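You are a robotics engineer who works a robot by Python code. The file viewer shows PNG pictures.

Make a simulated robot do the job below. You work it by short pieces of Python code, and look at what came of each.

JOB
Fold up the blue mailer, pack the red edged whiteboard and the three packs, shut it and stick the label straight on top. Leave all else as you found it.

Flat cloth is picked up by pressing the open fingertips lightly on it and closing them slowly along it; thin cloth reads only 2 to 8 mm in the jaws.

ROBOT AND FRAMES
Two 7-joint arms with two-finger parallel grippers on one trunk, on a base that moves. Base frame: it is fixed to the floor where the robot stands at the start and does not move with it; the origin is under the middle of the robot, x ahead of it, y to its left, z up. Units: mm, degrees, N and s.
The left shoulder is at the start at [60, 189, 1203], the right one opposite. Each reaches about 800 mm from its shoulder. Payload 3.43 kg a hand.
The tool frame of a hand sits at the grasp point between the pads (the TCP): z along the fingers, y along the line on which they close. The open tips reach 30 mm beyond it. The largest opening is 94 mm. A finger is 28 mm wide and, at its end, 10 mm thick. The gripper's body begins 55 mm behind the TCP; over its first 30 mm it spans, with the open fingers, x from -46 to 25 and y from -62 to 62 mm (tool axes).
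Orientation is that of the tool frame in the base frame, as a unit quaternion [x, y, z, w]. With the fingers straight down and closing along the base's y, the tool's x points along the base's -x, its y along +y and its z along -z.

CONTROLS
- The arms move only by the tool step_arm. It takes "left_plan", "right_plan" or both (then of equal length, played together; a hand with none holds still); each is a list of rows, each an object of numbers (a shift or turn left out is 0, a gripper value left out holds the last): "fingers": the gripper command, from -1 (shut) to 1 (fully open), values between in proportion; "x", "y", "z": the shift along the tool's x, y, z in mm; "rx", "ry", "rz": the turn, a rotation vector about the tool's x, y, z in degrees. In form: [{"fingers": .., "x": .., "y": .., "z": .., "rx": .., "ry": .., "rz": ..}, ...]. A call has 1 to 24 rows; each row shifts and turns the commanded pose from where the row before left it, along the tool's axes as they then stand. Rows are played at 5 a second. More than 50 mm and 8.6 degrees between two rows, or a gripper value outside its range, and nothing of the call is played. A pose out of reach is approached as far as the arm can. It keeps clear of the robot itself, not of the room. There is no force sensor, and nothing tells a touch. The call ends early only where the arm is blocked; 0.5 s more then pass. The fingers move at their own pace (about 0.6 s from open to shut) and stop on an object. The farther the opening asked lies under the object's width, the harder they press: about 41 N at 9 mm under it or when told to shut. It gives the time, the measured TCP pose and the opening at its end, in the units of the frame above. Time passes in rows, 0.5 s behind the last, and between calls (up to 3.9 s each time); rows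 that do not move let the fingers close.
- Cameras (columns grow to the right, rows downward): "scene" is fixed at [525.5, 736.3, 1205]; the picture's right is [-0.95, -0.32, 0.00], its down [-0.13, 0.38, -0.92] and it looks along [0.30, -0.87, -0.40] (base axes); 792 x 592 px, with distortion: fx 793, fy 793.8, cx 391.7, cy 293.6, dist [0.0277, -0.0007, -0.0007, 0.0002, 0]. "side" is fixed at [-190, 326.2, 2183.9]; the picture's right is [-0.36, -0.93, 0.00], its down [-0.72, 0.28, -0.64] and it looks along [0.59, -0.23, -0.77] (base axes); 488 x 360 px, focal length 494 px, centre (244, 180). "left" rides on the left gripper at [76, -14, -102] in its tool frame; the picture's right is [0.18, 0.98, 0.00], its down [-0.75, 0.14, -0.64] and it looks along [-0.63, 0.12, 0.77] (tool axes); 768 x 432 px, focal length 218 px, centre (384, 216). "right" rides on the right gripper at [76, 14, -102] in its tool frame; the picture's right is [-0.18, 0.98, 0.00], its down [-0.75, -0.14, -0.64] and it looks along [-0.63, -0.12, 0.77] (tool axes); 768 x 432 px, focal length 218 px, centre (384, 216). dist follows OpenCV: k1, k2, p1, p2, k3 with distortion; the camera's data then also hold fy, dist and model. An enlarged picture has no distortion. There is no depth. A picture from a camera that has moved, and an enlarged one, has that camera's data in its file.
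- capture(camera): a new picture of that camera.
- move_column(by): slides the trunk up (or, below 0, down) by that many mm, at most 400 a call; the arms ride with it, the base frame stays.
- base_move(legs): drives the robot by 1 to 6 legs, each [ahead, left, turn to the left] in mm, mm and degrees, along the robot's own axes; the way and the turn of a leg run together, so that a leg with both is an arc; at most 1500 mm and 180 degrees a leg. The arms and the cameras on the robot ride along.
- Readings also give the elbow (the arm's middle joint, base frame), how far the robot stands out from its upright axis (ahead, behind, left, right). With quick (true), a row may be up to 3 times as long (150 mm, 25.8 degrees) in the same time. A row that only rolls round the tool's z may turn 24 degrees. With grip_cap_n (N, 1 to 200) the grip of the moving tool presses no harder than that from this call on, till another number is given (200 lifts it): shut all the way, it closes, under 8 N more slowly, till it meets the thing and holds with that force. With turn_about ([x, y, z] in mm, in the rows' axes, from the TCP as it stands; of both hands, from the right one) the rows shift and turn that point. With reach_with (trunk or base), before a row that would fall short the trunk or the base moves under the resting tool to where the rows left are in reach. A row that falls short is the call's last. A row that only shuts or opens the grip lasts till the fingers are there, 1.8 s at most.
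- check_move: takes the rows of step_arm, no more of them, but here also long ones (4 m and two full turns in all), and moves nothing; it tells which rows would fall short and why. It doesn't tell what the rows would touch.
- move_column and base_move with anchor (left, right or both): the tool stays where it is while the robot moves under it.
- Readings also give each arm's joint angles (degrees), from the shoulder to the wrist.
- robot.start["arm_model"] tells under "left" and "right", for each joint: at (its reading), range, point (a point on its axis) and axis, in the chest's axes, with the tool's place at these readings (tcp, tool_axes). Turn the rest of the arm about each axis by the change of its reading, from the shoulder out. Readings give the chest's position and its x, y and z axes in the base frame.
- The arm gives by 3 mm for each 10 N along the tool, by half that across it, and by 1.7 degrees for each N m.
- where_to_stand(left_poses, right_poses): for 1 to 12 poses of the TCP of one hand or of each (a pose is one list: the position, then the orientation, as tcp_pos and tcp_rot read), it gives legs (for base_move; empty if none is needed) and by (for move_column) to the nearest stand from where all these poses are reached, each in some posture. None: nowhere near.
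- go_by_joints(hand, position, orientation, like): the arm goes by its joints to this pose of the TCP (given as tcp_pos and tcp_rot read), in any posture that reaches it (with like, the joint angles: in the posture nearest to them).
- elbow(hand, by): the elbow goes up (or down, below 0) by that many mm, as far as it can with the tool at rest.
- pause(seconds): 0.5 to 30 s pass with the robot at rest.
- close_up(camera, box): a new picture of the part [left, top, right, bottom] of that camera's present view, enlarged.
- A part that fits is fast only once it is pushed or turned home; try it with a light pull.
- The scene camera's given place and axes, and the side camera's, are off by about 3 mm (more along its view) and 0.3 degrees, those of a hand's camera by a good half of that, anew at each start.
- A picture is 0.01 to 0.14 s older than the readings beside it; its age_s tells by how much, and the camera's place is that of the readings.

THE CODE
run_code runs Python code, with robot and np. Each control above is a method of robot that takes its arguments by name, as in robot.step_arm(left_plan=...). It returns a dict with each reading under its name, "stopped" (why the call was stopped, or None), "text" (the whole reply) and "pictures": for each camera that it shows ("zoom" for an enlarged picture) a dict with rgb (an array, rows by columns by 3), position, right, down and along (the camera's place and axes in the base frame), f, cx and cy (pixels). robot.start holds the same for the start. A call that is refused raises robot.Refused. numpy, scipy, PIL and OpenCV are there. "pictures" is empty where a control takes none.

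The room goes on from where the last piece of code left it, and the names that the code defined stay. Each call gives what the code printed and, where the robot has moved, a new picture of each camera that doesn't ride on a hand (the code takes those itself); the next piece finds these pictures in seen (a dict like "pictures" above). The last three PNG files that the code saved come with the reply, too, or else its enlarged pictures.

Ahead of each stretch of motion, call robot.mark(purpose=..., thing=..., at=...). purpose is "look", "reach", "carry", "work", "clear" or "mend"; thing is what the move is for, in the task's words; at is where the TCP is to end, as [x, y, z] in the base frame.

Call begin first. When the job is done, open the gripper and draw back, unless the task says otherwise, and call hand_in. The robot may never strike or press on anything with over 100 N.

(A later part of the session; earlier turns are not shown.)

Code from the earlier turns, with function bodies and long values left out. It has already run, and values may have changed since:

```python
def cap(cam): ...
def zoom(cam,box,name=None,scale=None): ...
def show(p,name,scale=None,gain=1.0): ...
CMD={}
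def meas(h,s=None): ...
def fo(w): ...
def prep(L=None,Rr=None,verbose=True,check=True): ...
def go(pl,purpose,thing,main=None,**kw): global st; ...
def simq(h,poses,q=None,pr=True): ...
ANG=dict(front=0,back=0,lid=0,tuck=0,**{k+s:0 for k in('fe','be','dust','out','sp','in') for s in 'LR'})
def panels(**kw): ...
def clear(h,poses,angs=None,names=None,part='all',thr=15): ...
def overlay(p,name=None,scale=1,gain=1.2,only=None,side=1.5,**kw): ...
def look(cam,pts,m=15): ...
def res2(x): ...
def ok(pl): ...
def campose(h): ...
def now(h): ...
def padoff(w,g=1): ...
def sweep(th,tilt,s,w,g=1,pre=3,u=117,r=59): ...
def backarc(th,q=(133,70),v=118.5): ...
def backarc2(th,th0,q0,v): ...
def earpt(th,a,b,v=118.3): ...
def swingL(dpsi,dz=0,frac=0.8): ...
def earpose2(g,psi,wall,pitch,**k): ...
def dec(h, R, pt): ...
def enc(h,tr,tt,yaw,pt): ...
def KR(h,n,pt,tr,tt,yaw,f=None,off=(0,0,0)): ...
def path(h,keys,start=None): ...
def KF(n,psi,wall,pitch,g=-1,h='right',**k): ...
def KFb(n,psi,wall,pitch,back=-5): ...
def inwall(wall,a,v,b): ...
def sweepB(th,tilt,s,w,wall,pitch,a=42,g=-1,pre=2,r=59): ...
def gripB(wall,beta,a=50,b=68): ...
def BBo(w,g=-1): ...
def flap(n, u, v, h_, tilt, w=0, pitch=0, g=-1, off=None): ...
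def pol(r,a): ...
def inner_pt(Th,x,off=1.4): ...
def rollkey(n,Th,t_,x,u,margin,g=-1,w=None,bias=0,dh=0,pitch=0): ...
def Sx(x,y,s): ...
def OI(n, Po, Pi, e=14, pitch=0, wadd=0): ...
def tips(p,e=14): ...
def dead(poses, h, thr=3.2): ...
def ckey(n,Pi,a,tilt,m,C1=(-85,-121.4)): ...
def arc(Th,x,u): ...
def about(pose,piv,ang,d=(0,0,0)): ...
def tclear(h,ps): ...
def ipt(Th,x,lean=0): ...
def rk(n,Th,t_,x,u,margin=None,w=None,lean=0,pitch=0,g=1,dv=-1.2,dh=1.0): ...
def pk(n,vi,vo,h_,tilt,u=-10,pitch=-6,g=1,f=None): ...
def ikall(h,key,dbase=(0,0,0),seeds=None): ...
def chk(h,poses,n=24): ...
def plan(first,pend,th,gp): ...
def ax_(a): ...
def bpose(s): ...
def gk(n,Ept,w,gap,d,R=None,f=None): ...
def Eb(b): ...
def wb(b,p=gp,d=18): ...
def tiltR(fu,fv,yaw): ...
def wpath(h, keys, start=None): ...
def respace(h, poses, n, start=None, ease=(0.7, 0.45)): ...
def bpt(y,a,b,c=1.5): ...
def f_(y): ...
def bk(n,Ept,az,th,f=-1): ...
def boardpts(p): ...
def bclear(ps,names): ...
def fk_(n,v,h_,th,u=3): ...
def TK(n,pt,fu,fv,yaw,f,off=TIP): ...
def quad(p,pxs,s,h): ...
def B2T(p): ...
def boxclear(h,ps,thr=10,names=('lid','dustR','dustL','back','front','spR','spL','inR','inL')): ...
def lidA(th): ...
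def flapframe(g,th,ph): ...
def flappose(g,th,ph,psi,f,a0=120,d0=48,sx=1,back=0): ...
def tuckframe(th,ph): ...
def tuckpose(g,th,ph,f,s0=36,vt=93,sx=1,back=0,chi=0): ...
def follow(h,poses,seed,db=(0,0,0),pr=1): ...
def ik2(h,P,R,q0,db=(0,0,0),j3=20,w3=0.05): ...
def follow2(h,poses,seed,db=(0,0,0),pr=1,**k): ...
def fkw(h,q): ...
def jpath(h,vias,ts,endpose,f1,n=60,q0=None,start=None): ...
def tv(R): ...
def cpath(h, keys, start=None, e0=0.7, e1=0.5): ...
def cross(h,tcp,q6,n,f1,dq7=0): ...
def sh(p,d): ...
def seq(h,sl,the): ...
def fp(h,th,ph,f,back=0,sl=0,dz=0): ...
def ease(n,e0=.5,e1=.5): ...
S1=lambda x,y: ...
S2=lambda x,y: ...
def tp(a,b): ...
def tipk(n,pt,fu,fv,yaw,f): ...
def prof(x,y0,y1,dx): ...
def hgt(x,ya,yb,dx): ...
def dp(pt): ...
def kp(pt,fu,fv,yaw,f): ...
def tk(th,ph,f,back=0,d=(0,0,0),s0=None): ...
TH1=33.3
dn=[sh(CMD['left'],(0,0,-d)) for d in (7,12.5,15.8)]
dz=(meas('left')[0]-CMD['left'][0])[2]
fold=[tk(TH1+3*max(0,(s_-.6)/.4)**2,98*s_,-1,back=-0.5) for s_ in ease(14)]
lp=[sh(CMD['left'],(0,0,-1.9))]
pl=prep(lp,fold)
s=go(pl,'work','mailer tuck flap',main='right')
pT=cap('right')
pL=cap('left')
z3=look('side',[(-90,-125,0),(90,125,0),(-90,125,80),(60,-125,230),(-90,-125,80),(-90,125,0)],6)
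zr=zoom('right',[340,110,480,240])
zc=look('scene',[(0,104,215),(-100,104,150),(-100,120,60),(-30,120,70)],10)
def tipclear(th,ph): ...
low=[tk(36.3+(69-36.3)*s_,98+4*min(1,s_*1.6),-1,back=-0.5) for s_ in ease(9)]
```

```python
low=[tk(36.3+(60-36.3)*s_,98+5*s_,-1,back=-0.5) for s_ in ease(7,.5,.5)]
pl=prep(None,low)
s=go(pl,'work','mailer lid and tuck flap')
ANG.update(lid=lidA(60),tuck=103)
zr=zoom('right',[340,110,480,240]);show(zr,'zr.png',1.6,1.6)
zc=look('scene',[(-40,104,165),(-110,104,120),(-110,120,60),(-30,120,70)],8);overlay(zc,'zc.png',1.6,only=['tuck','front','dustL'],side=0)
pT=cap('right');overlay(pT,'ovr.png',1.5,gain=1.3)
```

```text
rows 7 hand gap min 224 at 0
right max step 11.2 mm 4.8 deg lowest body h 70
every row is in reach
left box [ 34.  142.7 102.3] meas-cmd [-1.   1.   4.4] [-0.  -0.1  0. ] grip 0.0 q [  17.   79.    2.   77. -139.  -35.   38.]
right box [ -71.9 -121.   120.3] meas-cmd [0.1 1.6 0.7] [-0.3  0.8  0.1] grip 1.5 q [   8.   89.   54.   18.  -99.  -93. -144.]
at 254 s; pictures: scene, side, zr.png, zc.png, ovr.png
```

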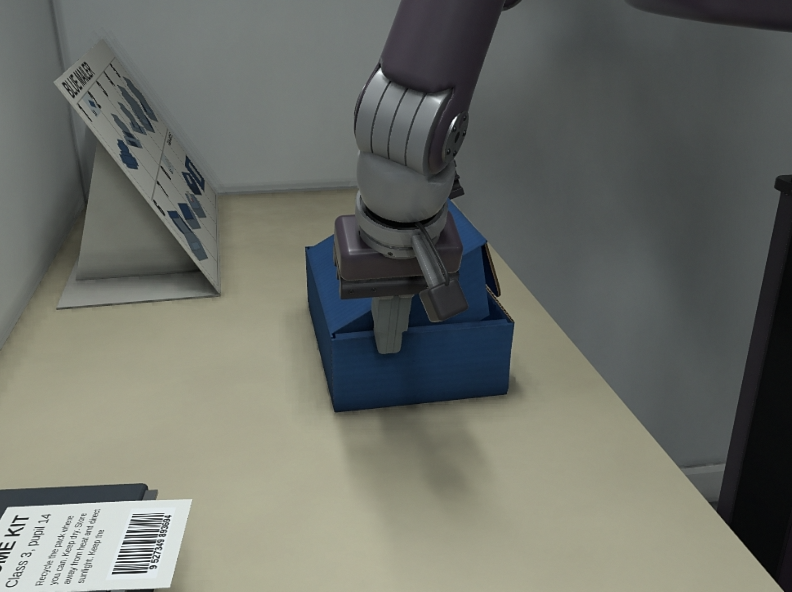

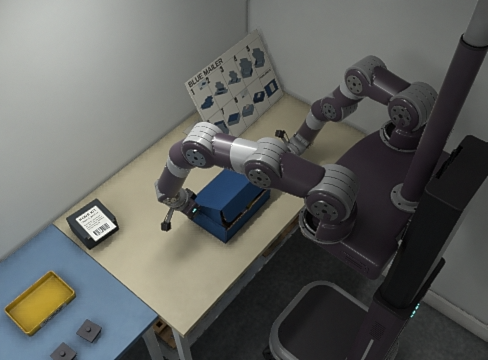

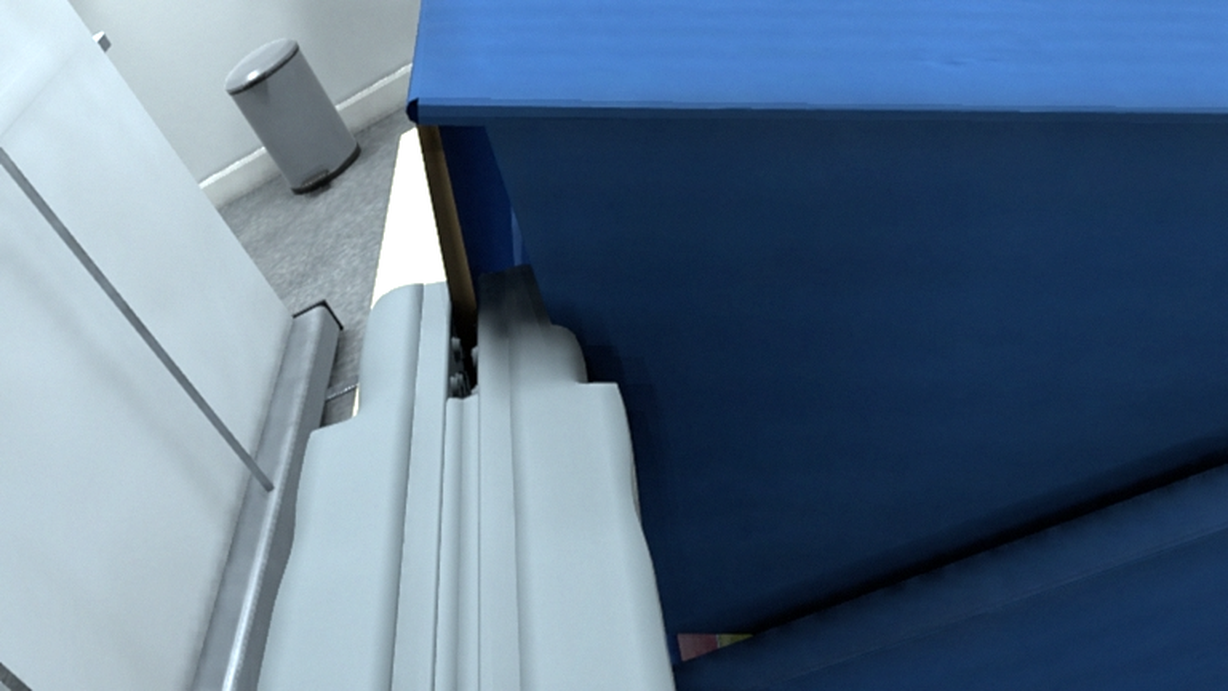

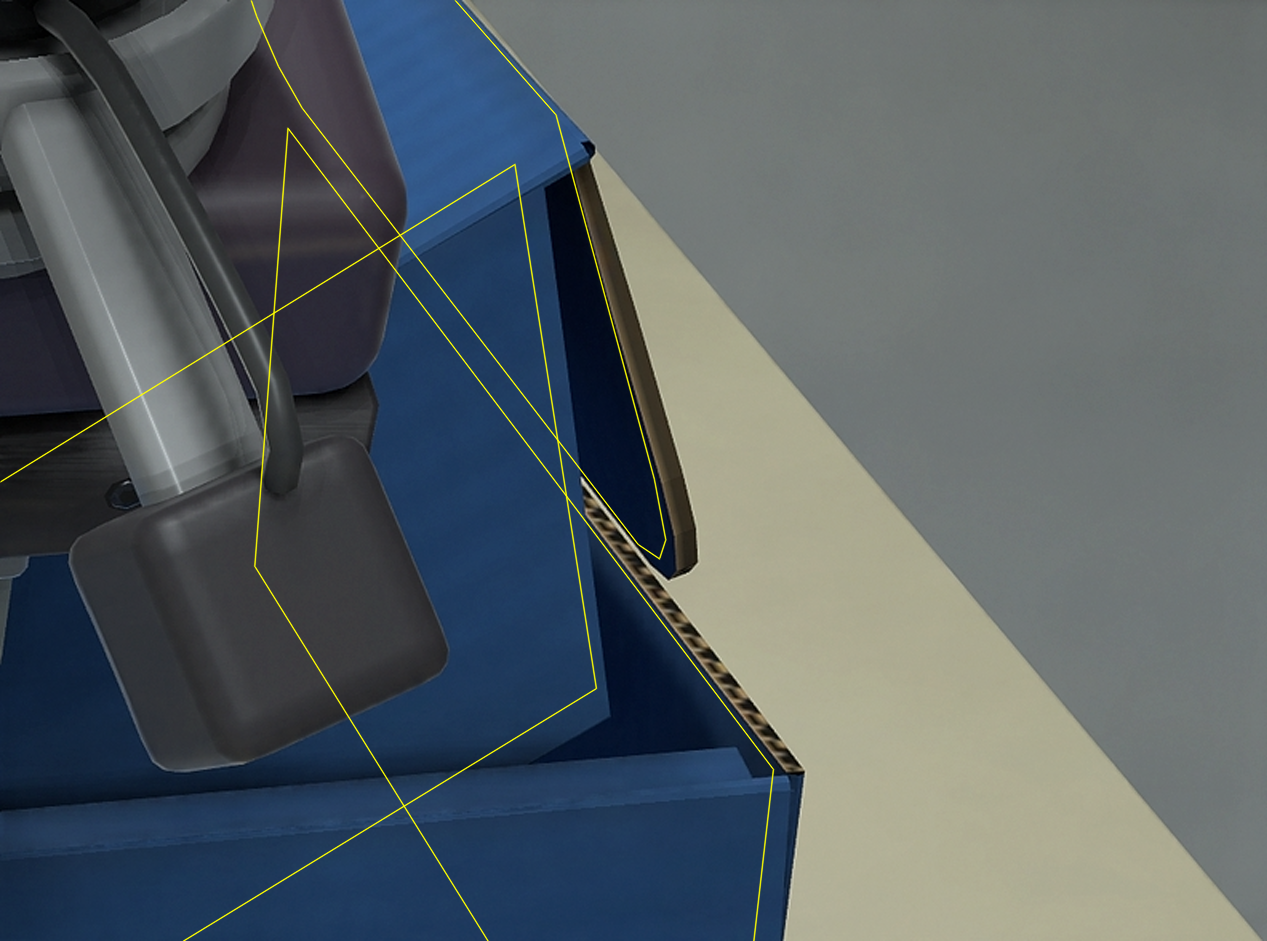

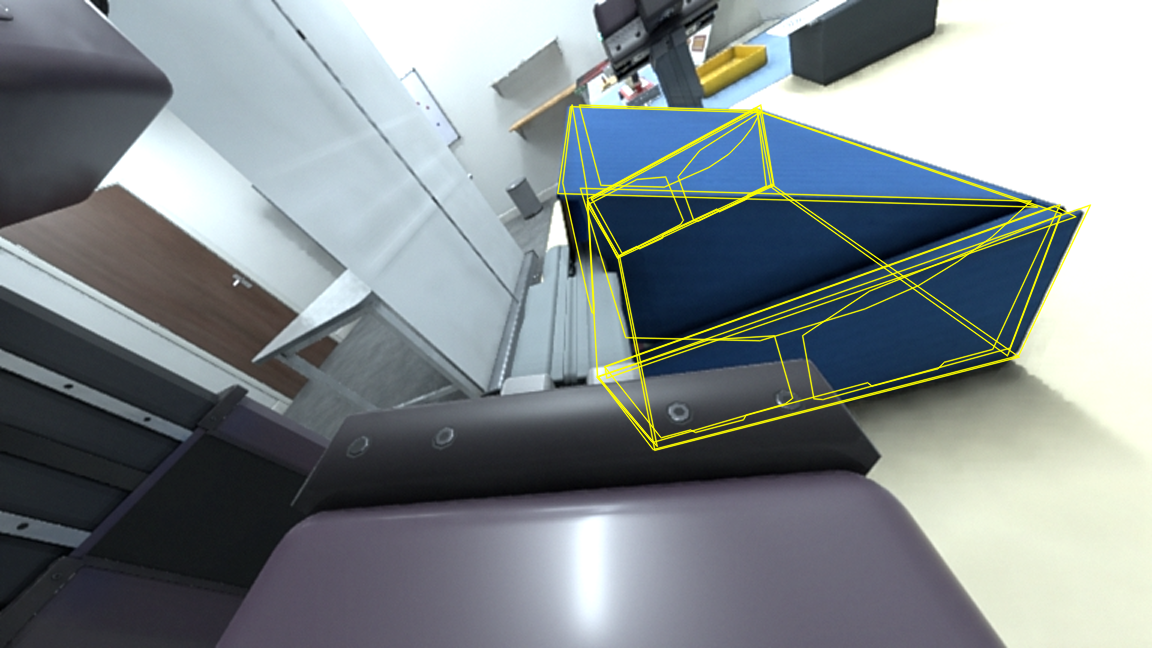

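```python
low=[tk(60+8.8*s_,103.3,-1,back=-0.5) for s_ in ease(4,.8,.5)]
pl=prep(None,low)
s=go(pl,'work','mailer tuck flap')
ANG.update(lid=lidA(68.8),tuck=103)
zr=zoom('right',[340,110,480,260]);show(zr,'zr.png',1.6,1.6)
zc=look('scene',[(-40,104,165),(-110,104,120),(-110,120,60),(-30,120,70)],8);show(zc,'zc.png',1.6,1.5)
z3=look('side',[(-90,-125,0),(-90,125,80),(-40,125,140),(-40,-125,140),(-90,-125,80),(-90,125,0)],6);show(z3,'z3.png',2.2,1.6)
```

```text
rows 4 hand gap min 233 at 3
right max step 7.4 mm 2.7 deg lowest body h 47
every row is in reach
left box [ 34.1 142.4 102.3] meas-cmd [-0.9  0.7  4.4] [ 0.  -0.1 -0.1] grip 0.0 q [  17.   81.   -2.   79. -139.  -35.   38.]
right box [ -76.9 -121.7   95.6] meas-cmd [-0.2  0.9 -0.1] [-0.2  0.7 -0.3] grip 1.5 q [   8.   96.   48.   17.  -99.  -93. -153.]
at 256 s; pictures: scene, side, zr.png, zc.png, z3.png
```

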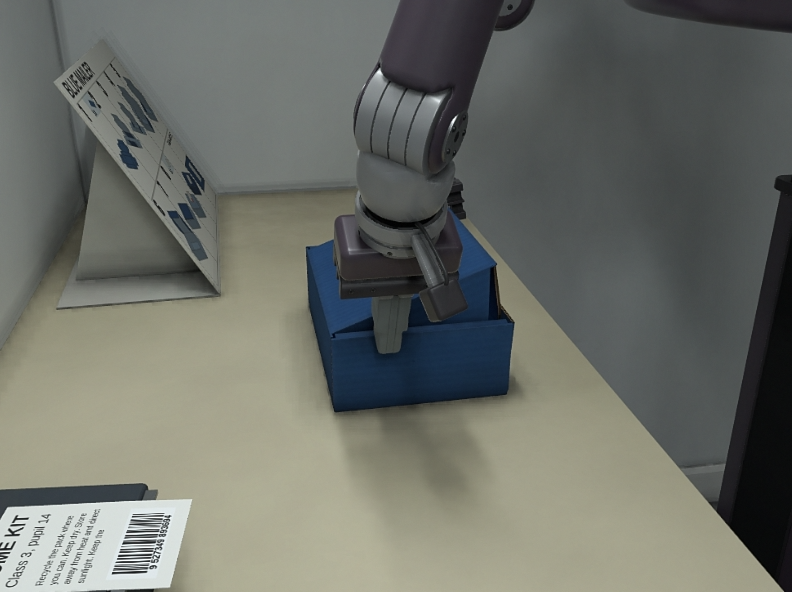

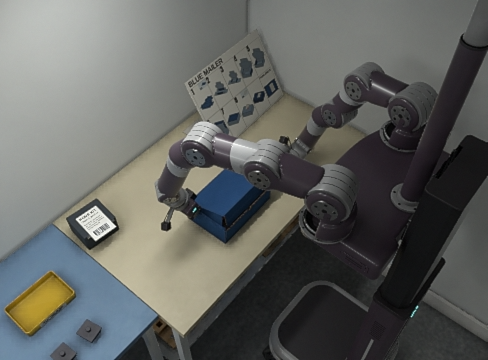

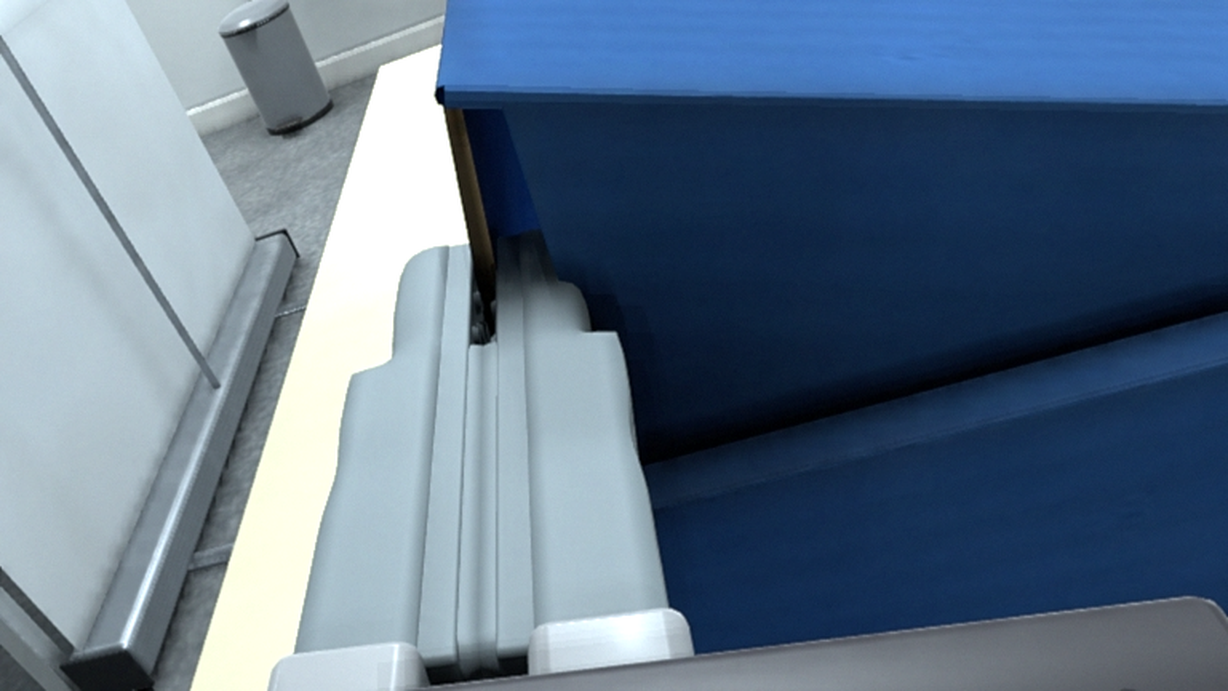

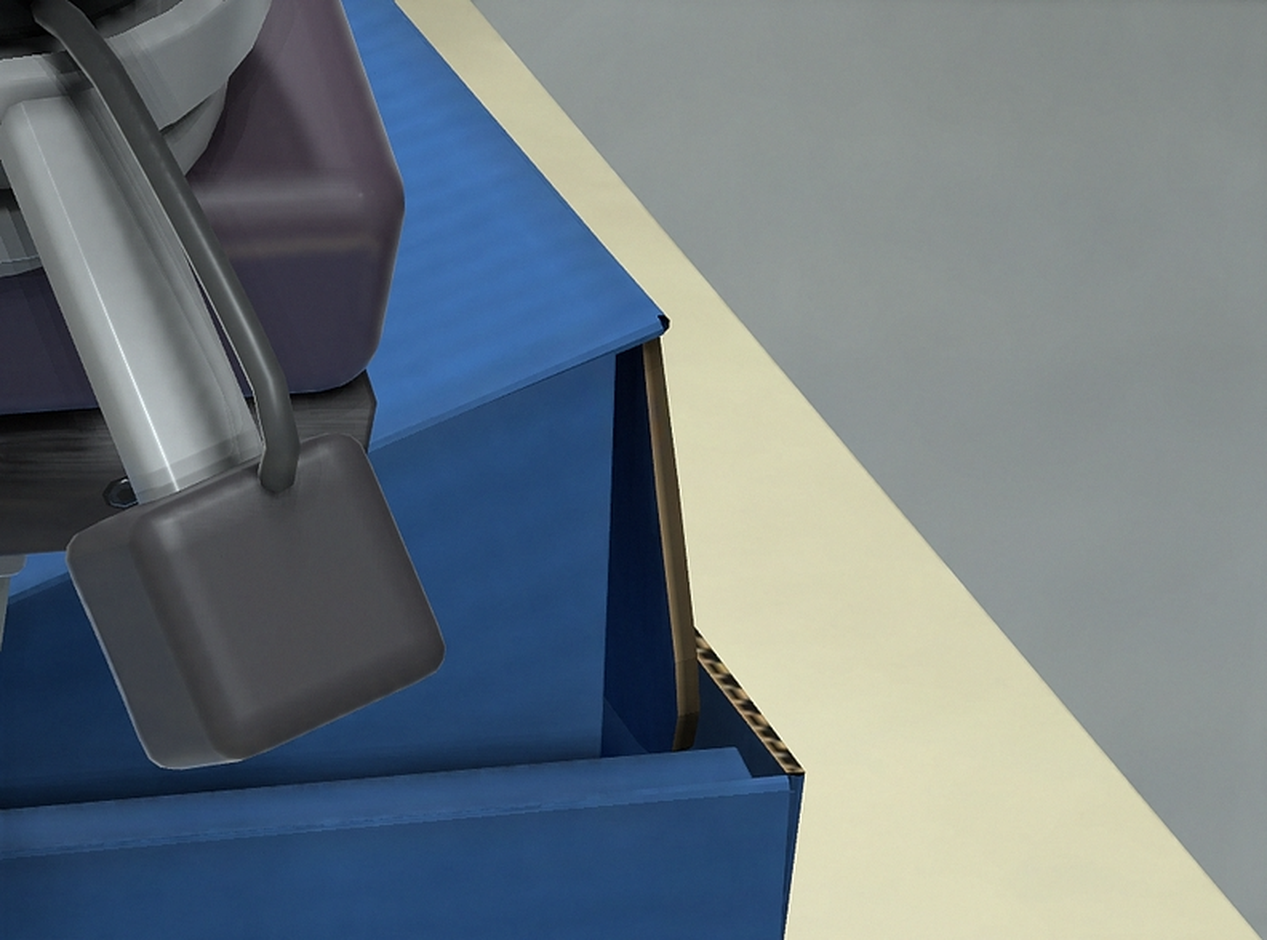

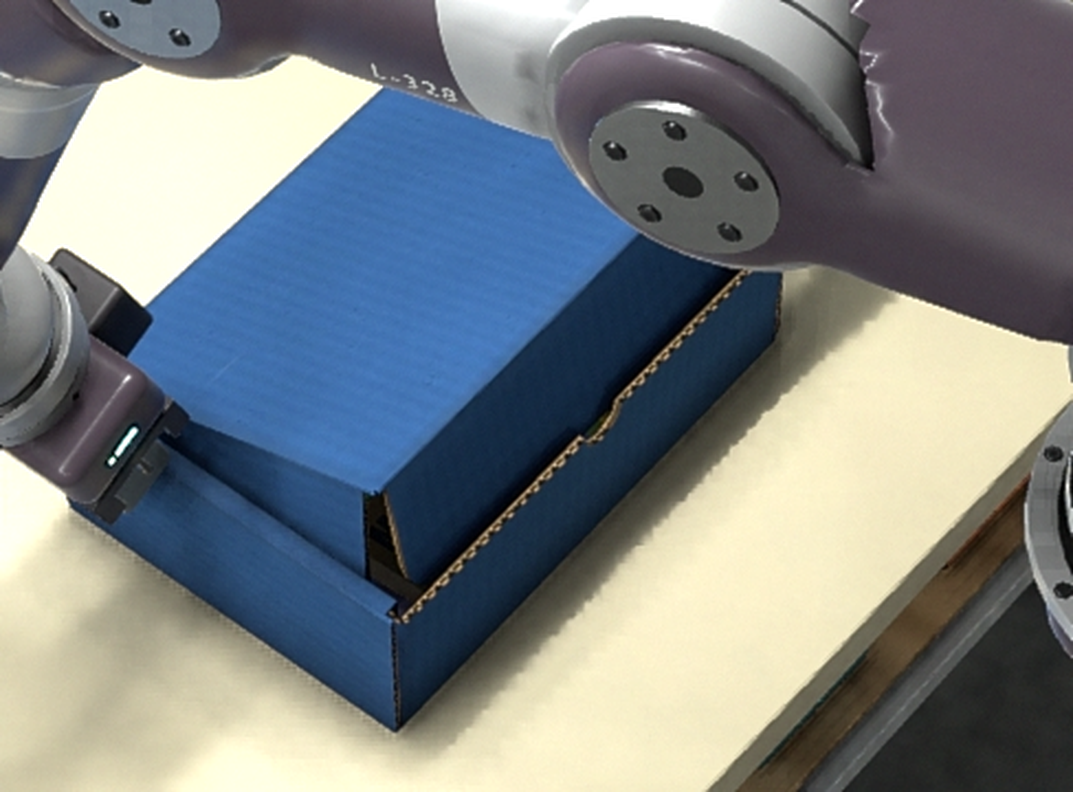

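```python
def lidk(th,dz=0,a_=130,v=48):
    t=np.radians(th);c=np.array([81.9-3-a_*np.sin(t)+1.4*np.cos(t),v,76.2+a_*np.cos(t)+1.4*np.sin(t)])
    return kp(c+[9+0.9,0,5.5-0.8-2+dz],0,-23,-90,-1)
lp=cpath('left',[(2,kp((33,133,96),0,-23,-90,-1)),(2,kp((12,118,132),0,-23,-90,-1)),(3,kp((-22,66,143),0,-23,-90,-1)),(3,lidk(68.8,0.8))],e0=.6,e1=.4)
rp=[tk(68.8,101.6,-1,back=-0.5),tk(68.9,100,-1,back=-0.5)]
clear('left',lp,dict(dustL=87),['lid','dustL','spL','tuck'],thr=8)
pl=prep(lp,rp)
s=go(pl,'reach','mailer lid')
zc=look('scene',[(-40,104,165),(-110,104,120),(-110,120,60),(-30,120,70),(90,120,70)],8);show(zc,'zc.png',1.6,1.5)
pL=cap('left');show(pL,'l.png',1.5,1.3)
zr=zoom('right',[340,110,480,260]);show(zr,'zr.png',1.6,1.6)
```

```text
0 tip [ 34. 132.  81.] {'dustL': 7.4, 'spL': 5.8}
8 tip [-30.  52. 133.] {'lid': 2.2}
9 tip [-32.  48. 128.] {'lid': -0.0}
rows 10 hand gap min 136 at 9
left max step 24.7 mm 0.0 deg lowest body h 150
right max step 1.2 mm 1.7 deg lowest body h 47
every row is in reach
left box [-33.8  61.5 156.8] meas-cmd [-1.9  1.8  1.2] [-0.   0.1 -0.1] grip 0.0 q [   7.   61.    9.  102. -113.  -25.   19.]
right box [ -77.8 -120.6   95.9] meas-cmd [1.3 2.  0.1] [-0.2  0.4  0.1] grip 1.5 q [   8.   96.   48.   18.  -99.  -93. -151.]
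at 258 s; pictures: scene, side, zc.png, l.png, zr.png
```

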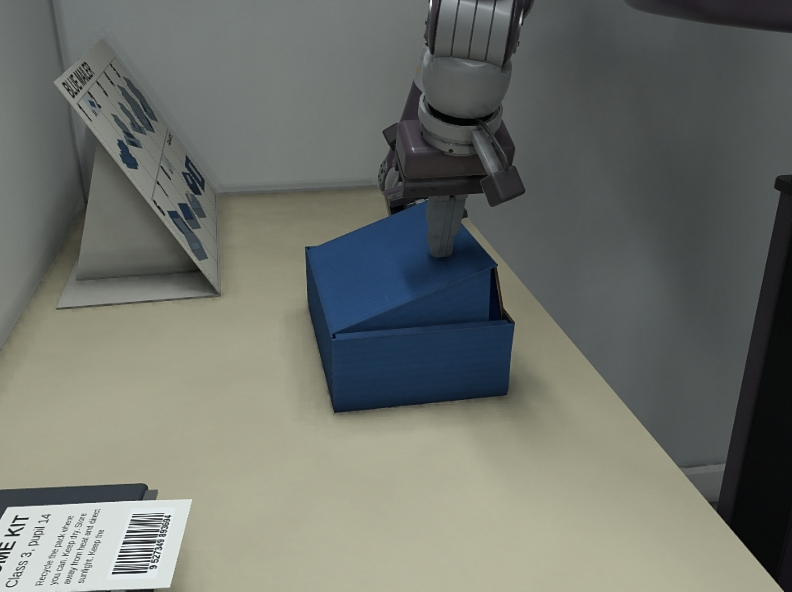

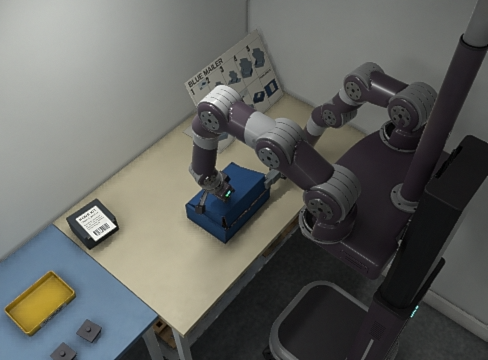

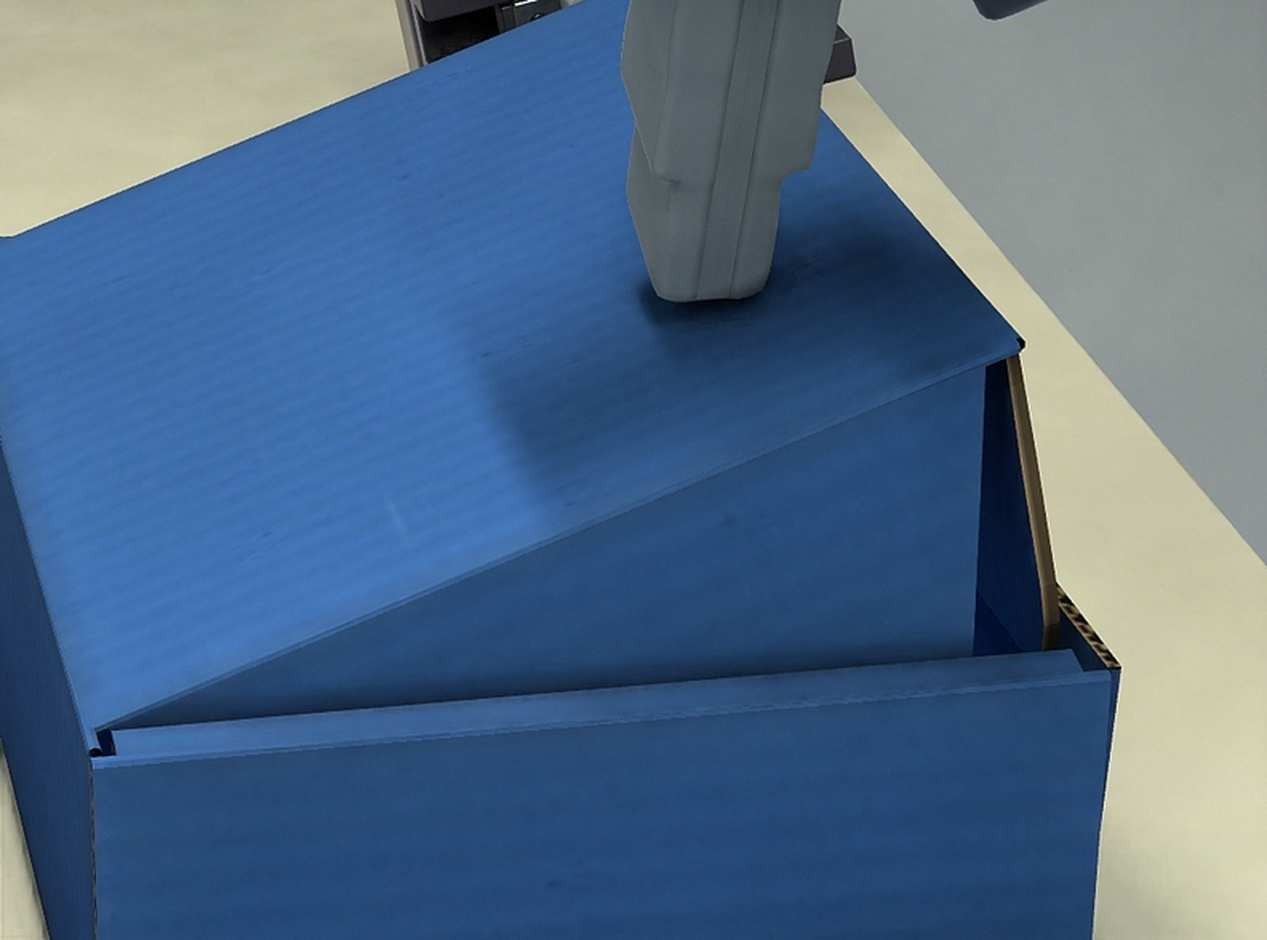

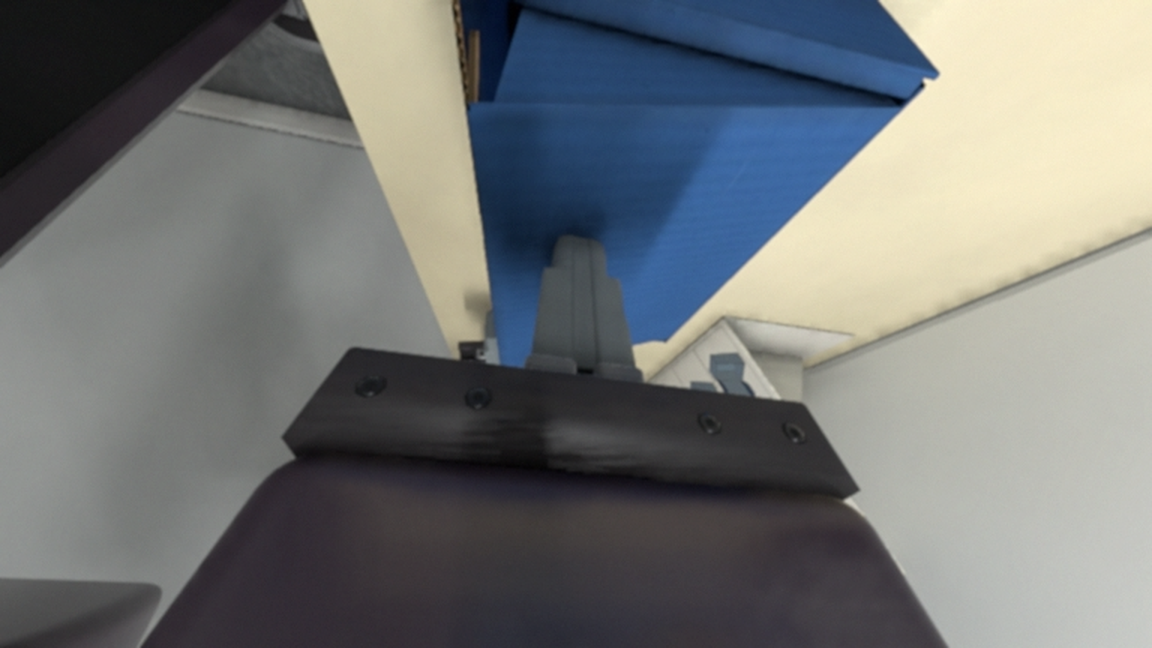

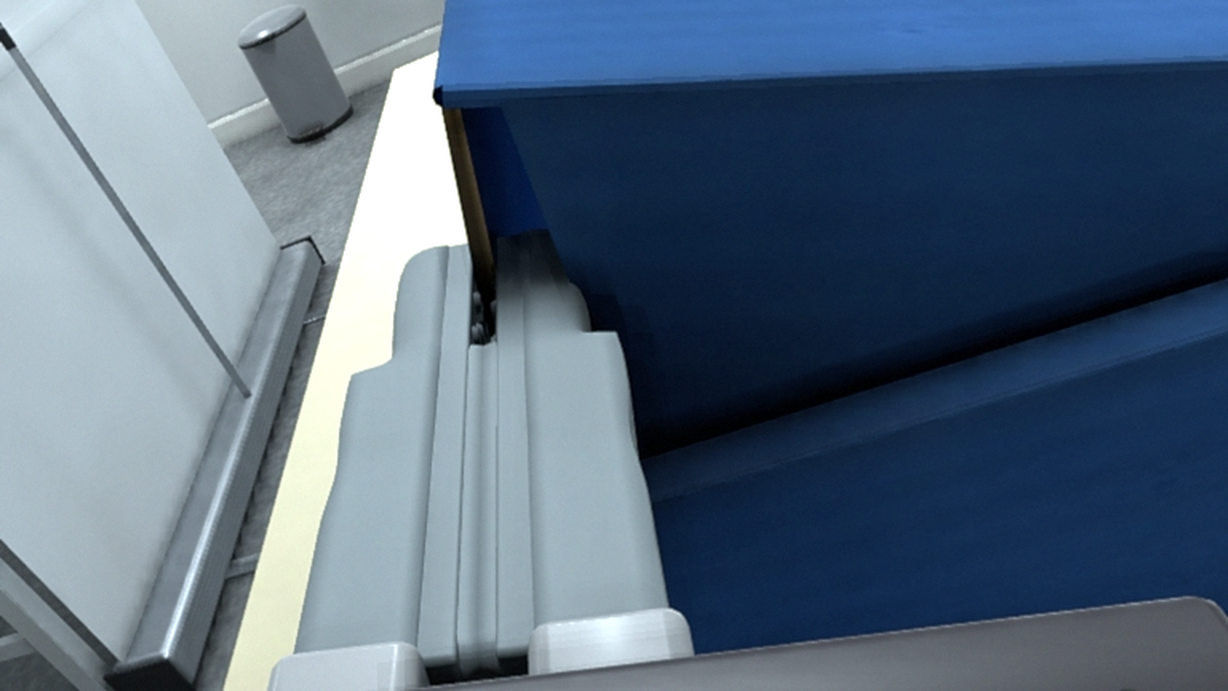

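```python
o_,S_,N_=tuckframe(68.9,100)
r1=[tk(68.9,100,fo(8),back=-0.5,d=-N_*2.6),tk(68.9,100,fo(8),back=6,d=-N_*3.0+[0,0,.5]),tk(68.9,100,fo(8),back=18,d=-N_*3.0+[0,0,1.5]),tk(68.9,100,fo(8),back=32,d=-N_*3.0+[0,0,8]),tk(68.9,100,fo(8),back=42,d=-N_*3.0+[0,0,20])]
pl=prep(None,r1)
if ok(pl): s=go(pl,'clear','mailer tuck flap')
zc=look('scene',[(-40,104,165),(-110,104,120),(-110,120,60),(-30,120,70),(90,120,70)],8);show(zc,'zc.png',1.6,1.5)
pT=cap('right');show(pT,'r.png',1.5,1.3)
z3=look('side',[(-90,-125,0),(-90,125,80),(-40,125,140),(-40,-125,140),(-90,-125,80),(-90,125,0)],6);show(z3,'z3.png',2.2,1.6)
```

```text
rows 5 hand gap min 136 at 0
right max step 15.6 mm 0.0 deg lowest body h 47
every row is in reach
left box [-32.6  61.  157.7] meas-cmd [-0.7  1.3  2.1] [ 0.   0.  -0.1] grip 0.0 q [   7.   61.    9.  102. -113.  -25.   19.]
right box [ -82.2 -162.2  115.7] meas-cmd [-0.2  2.9 -0.6] [-0.1 -0.2 -0. ] grip 7.6 q [  15.   90.   52.   20. -106.  -95. -152.]
at 260 s; pictures: scene, side, zc.png, r.png, z3.png
```

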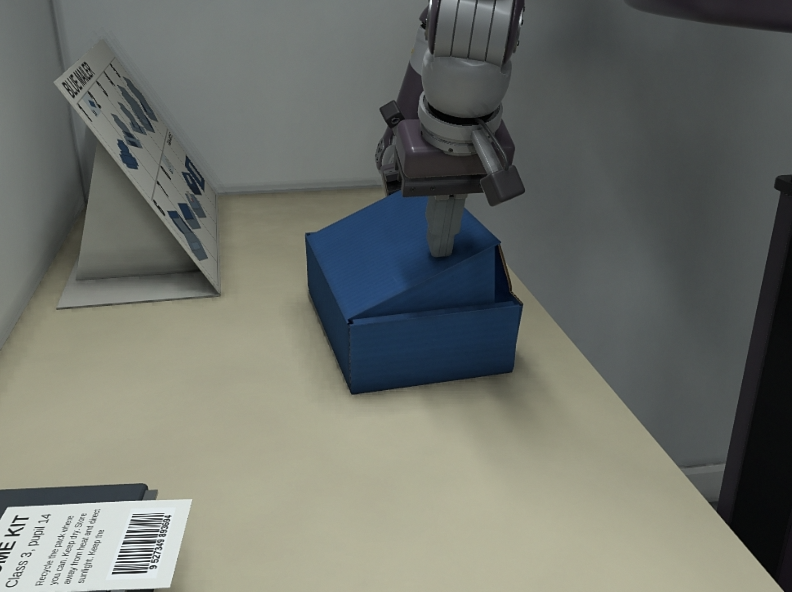

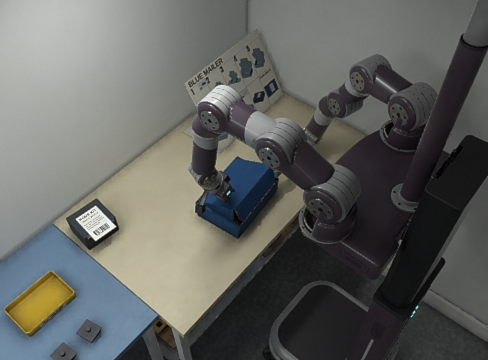

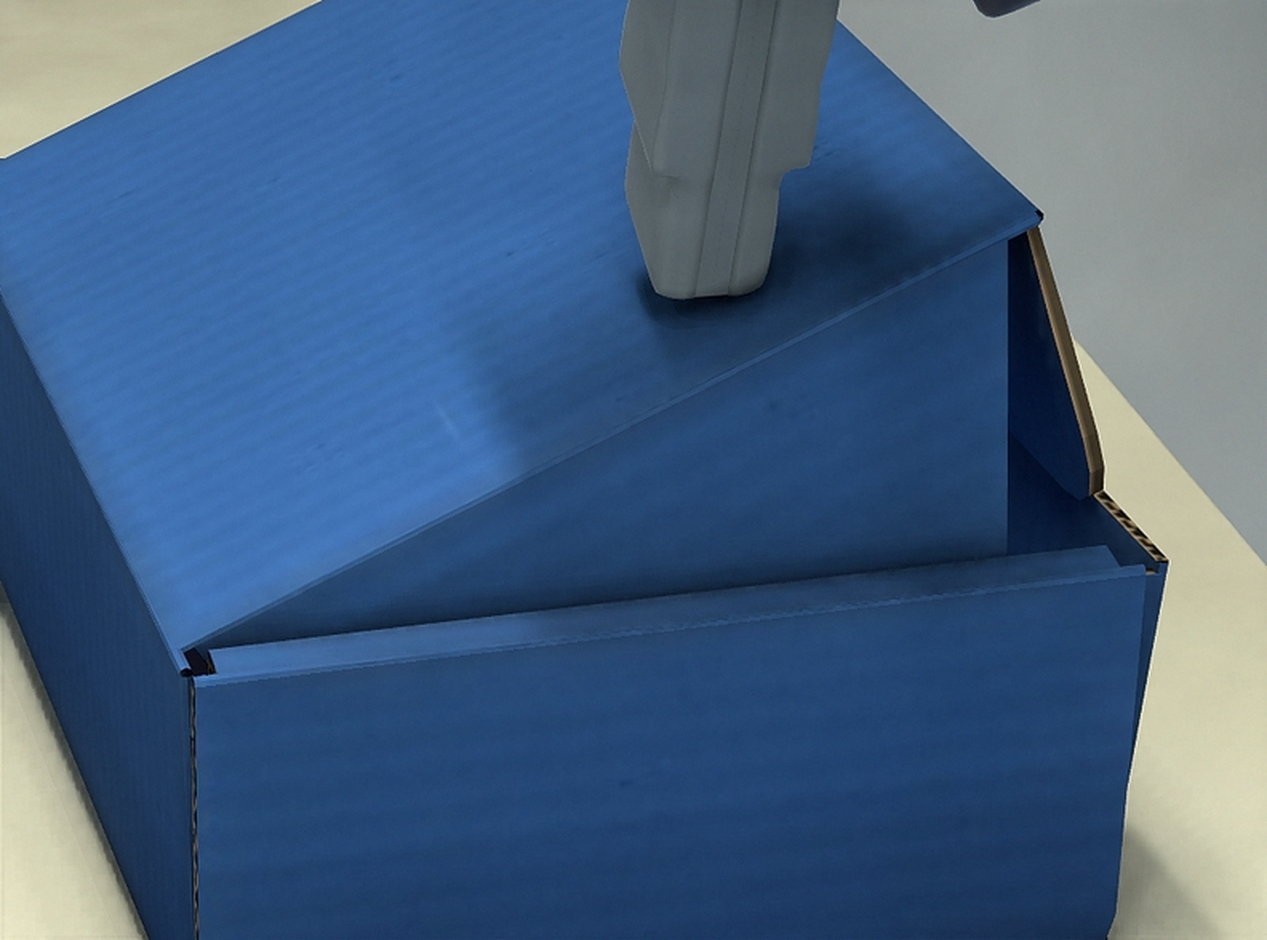

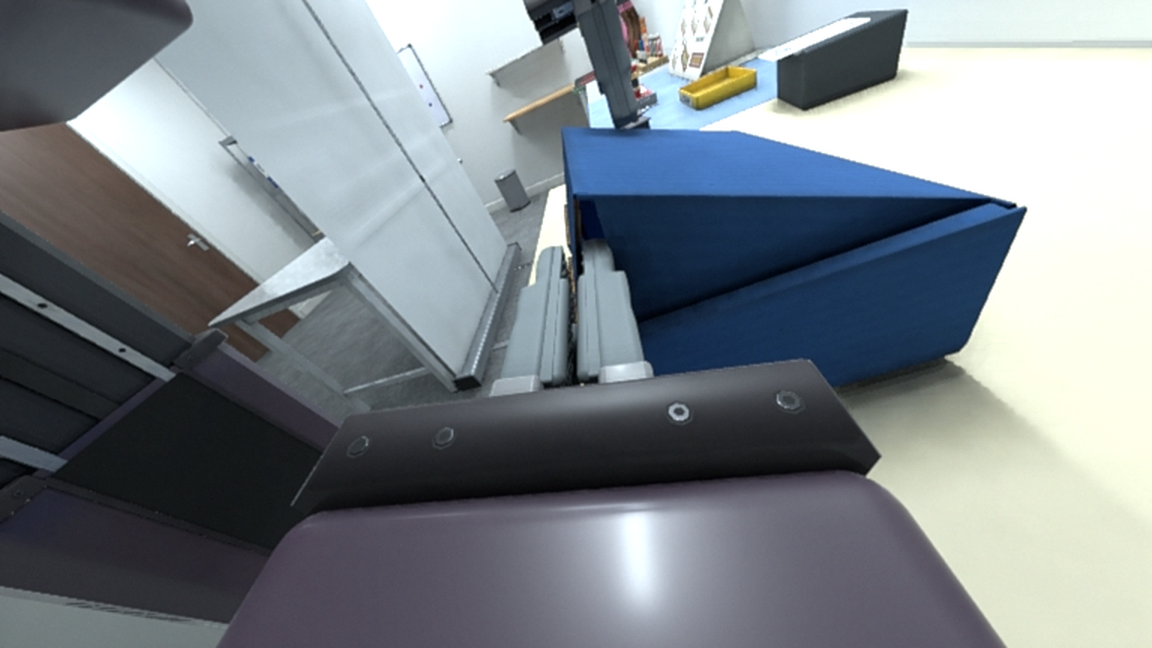

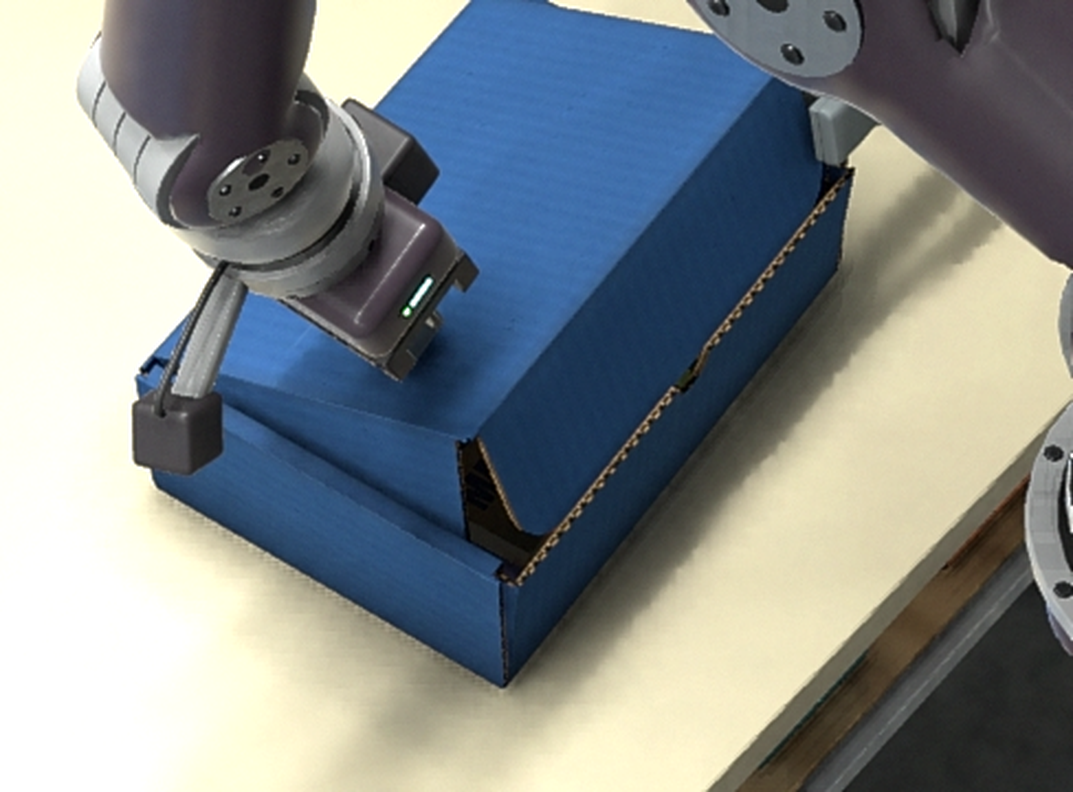

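```python
zc=zoom('scene',[470,230,545,330]);show(zc,'zc.png',1.6,1.6)
zr=zoom('right',[330,90,470,260]);show(zr,'zr.png',1.6,1.7)
pL=cap('left');show(pL,'l.png',1.5,1.3)
```

```text
at 260 s; pictures: zc.png, zr.png, l.png
```

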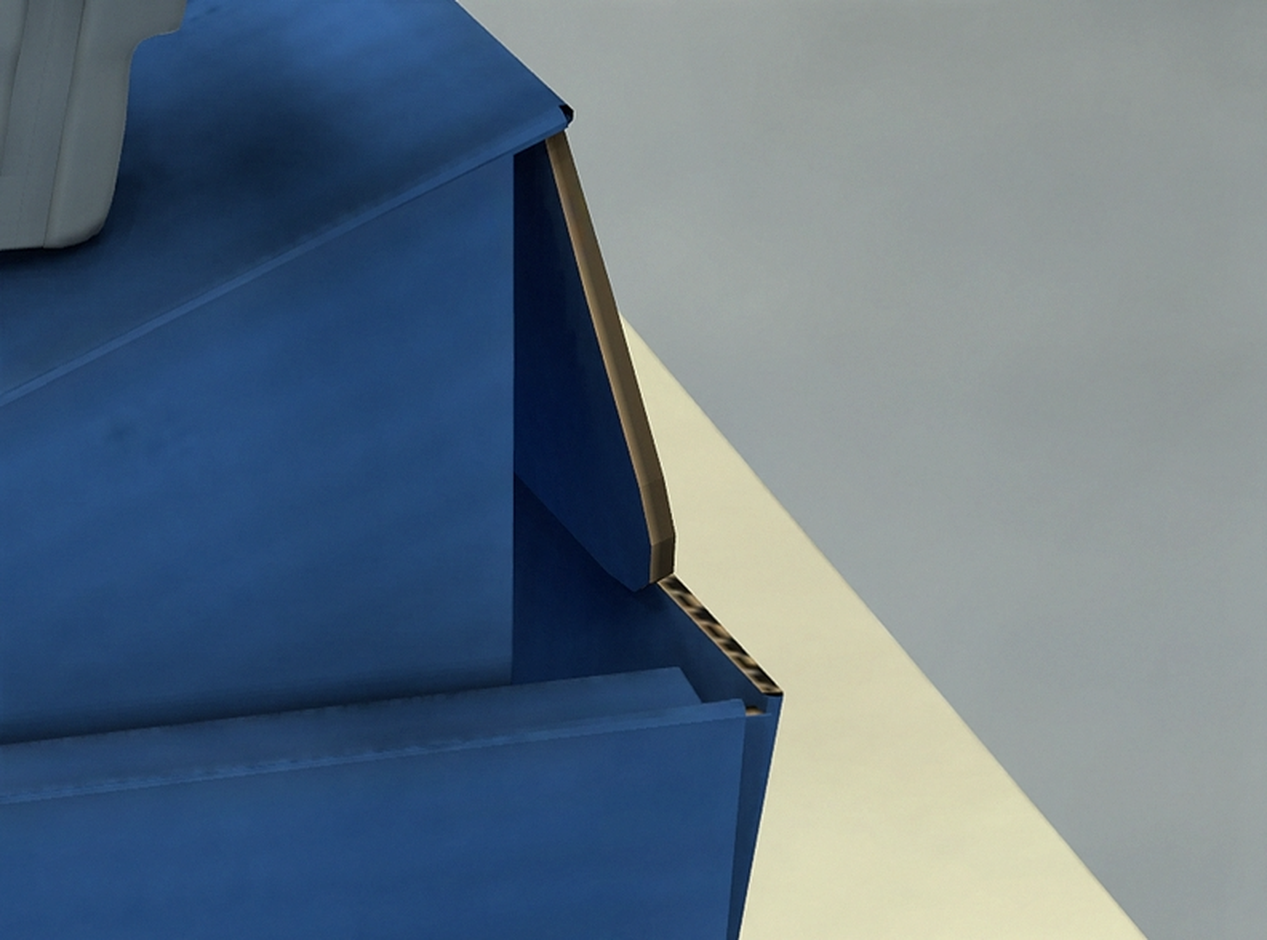

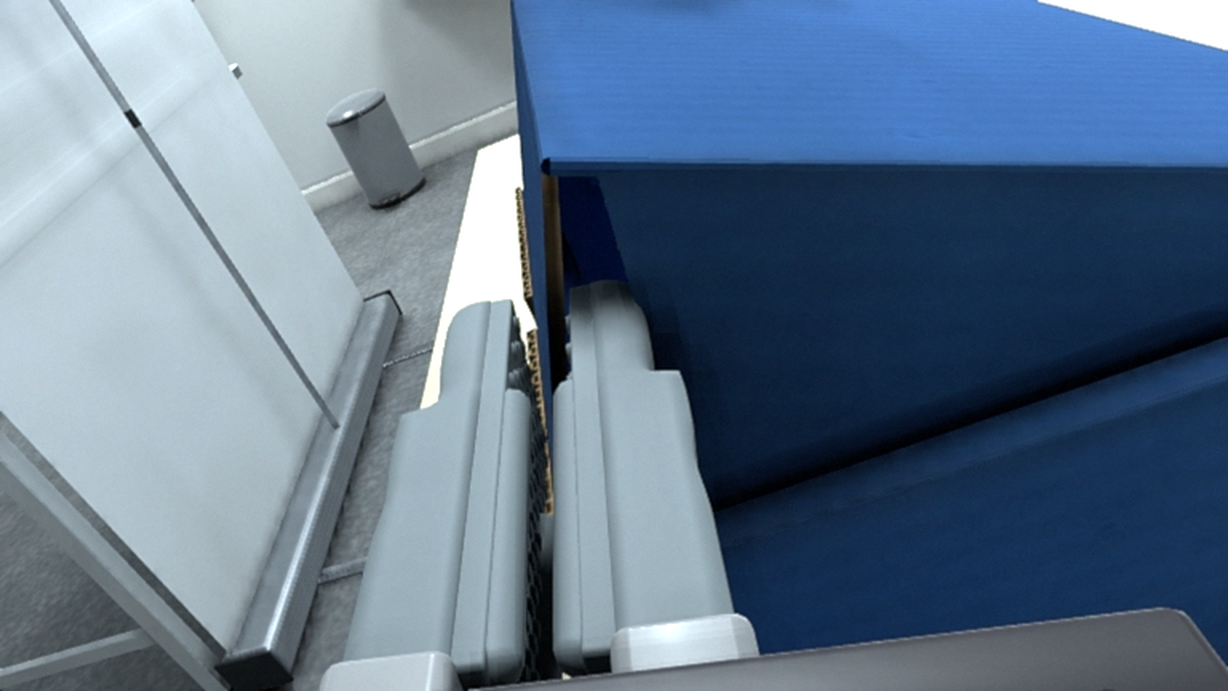

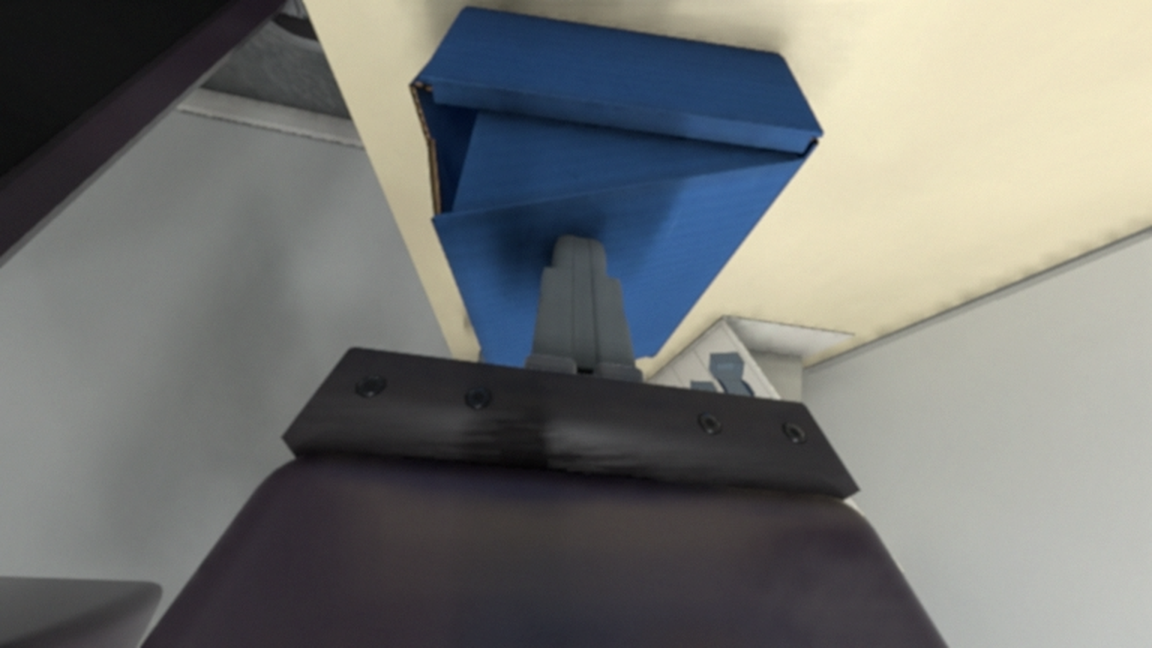

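```python
zA=zoom('scene',[290,190,540,410]);show(zA,'zA.png',1.6,1.5)
zB=zoom('side',[185,150,295,245]);show(zB,'zB.png',2.4,1.7)
zC=zoom('side',[222,170,285,240]);show(zC,'zC.png',2.4,1.9)
```

```text
at 260 s; pictures: zA.png, zB.png, zC.png
```

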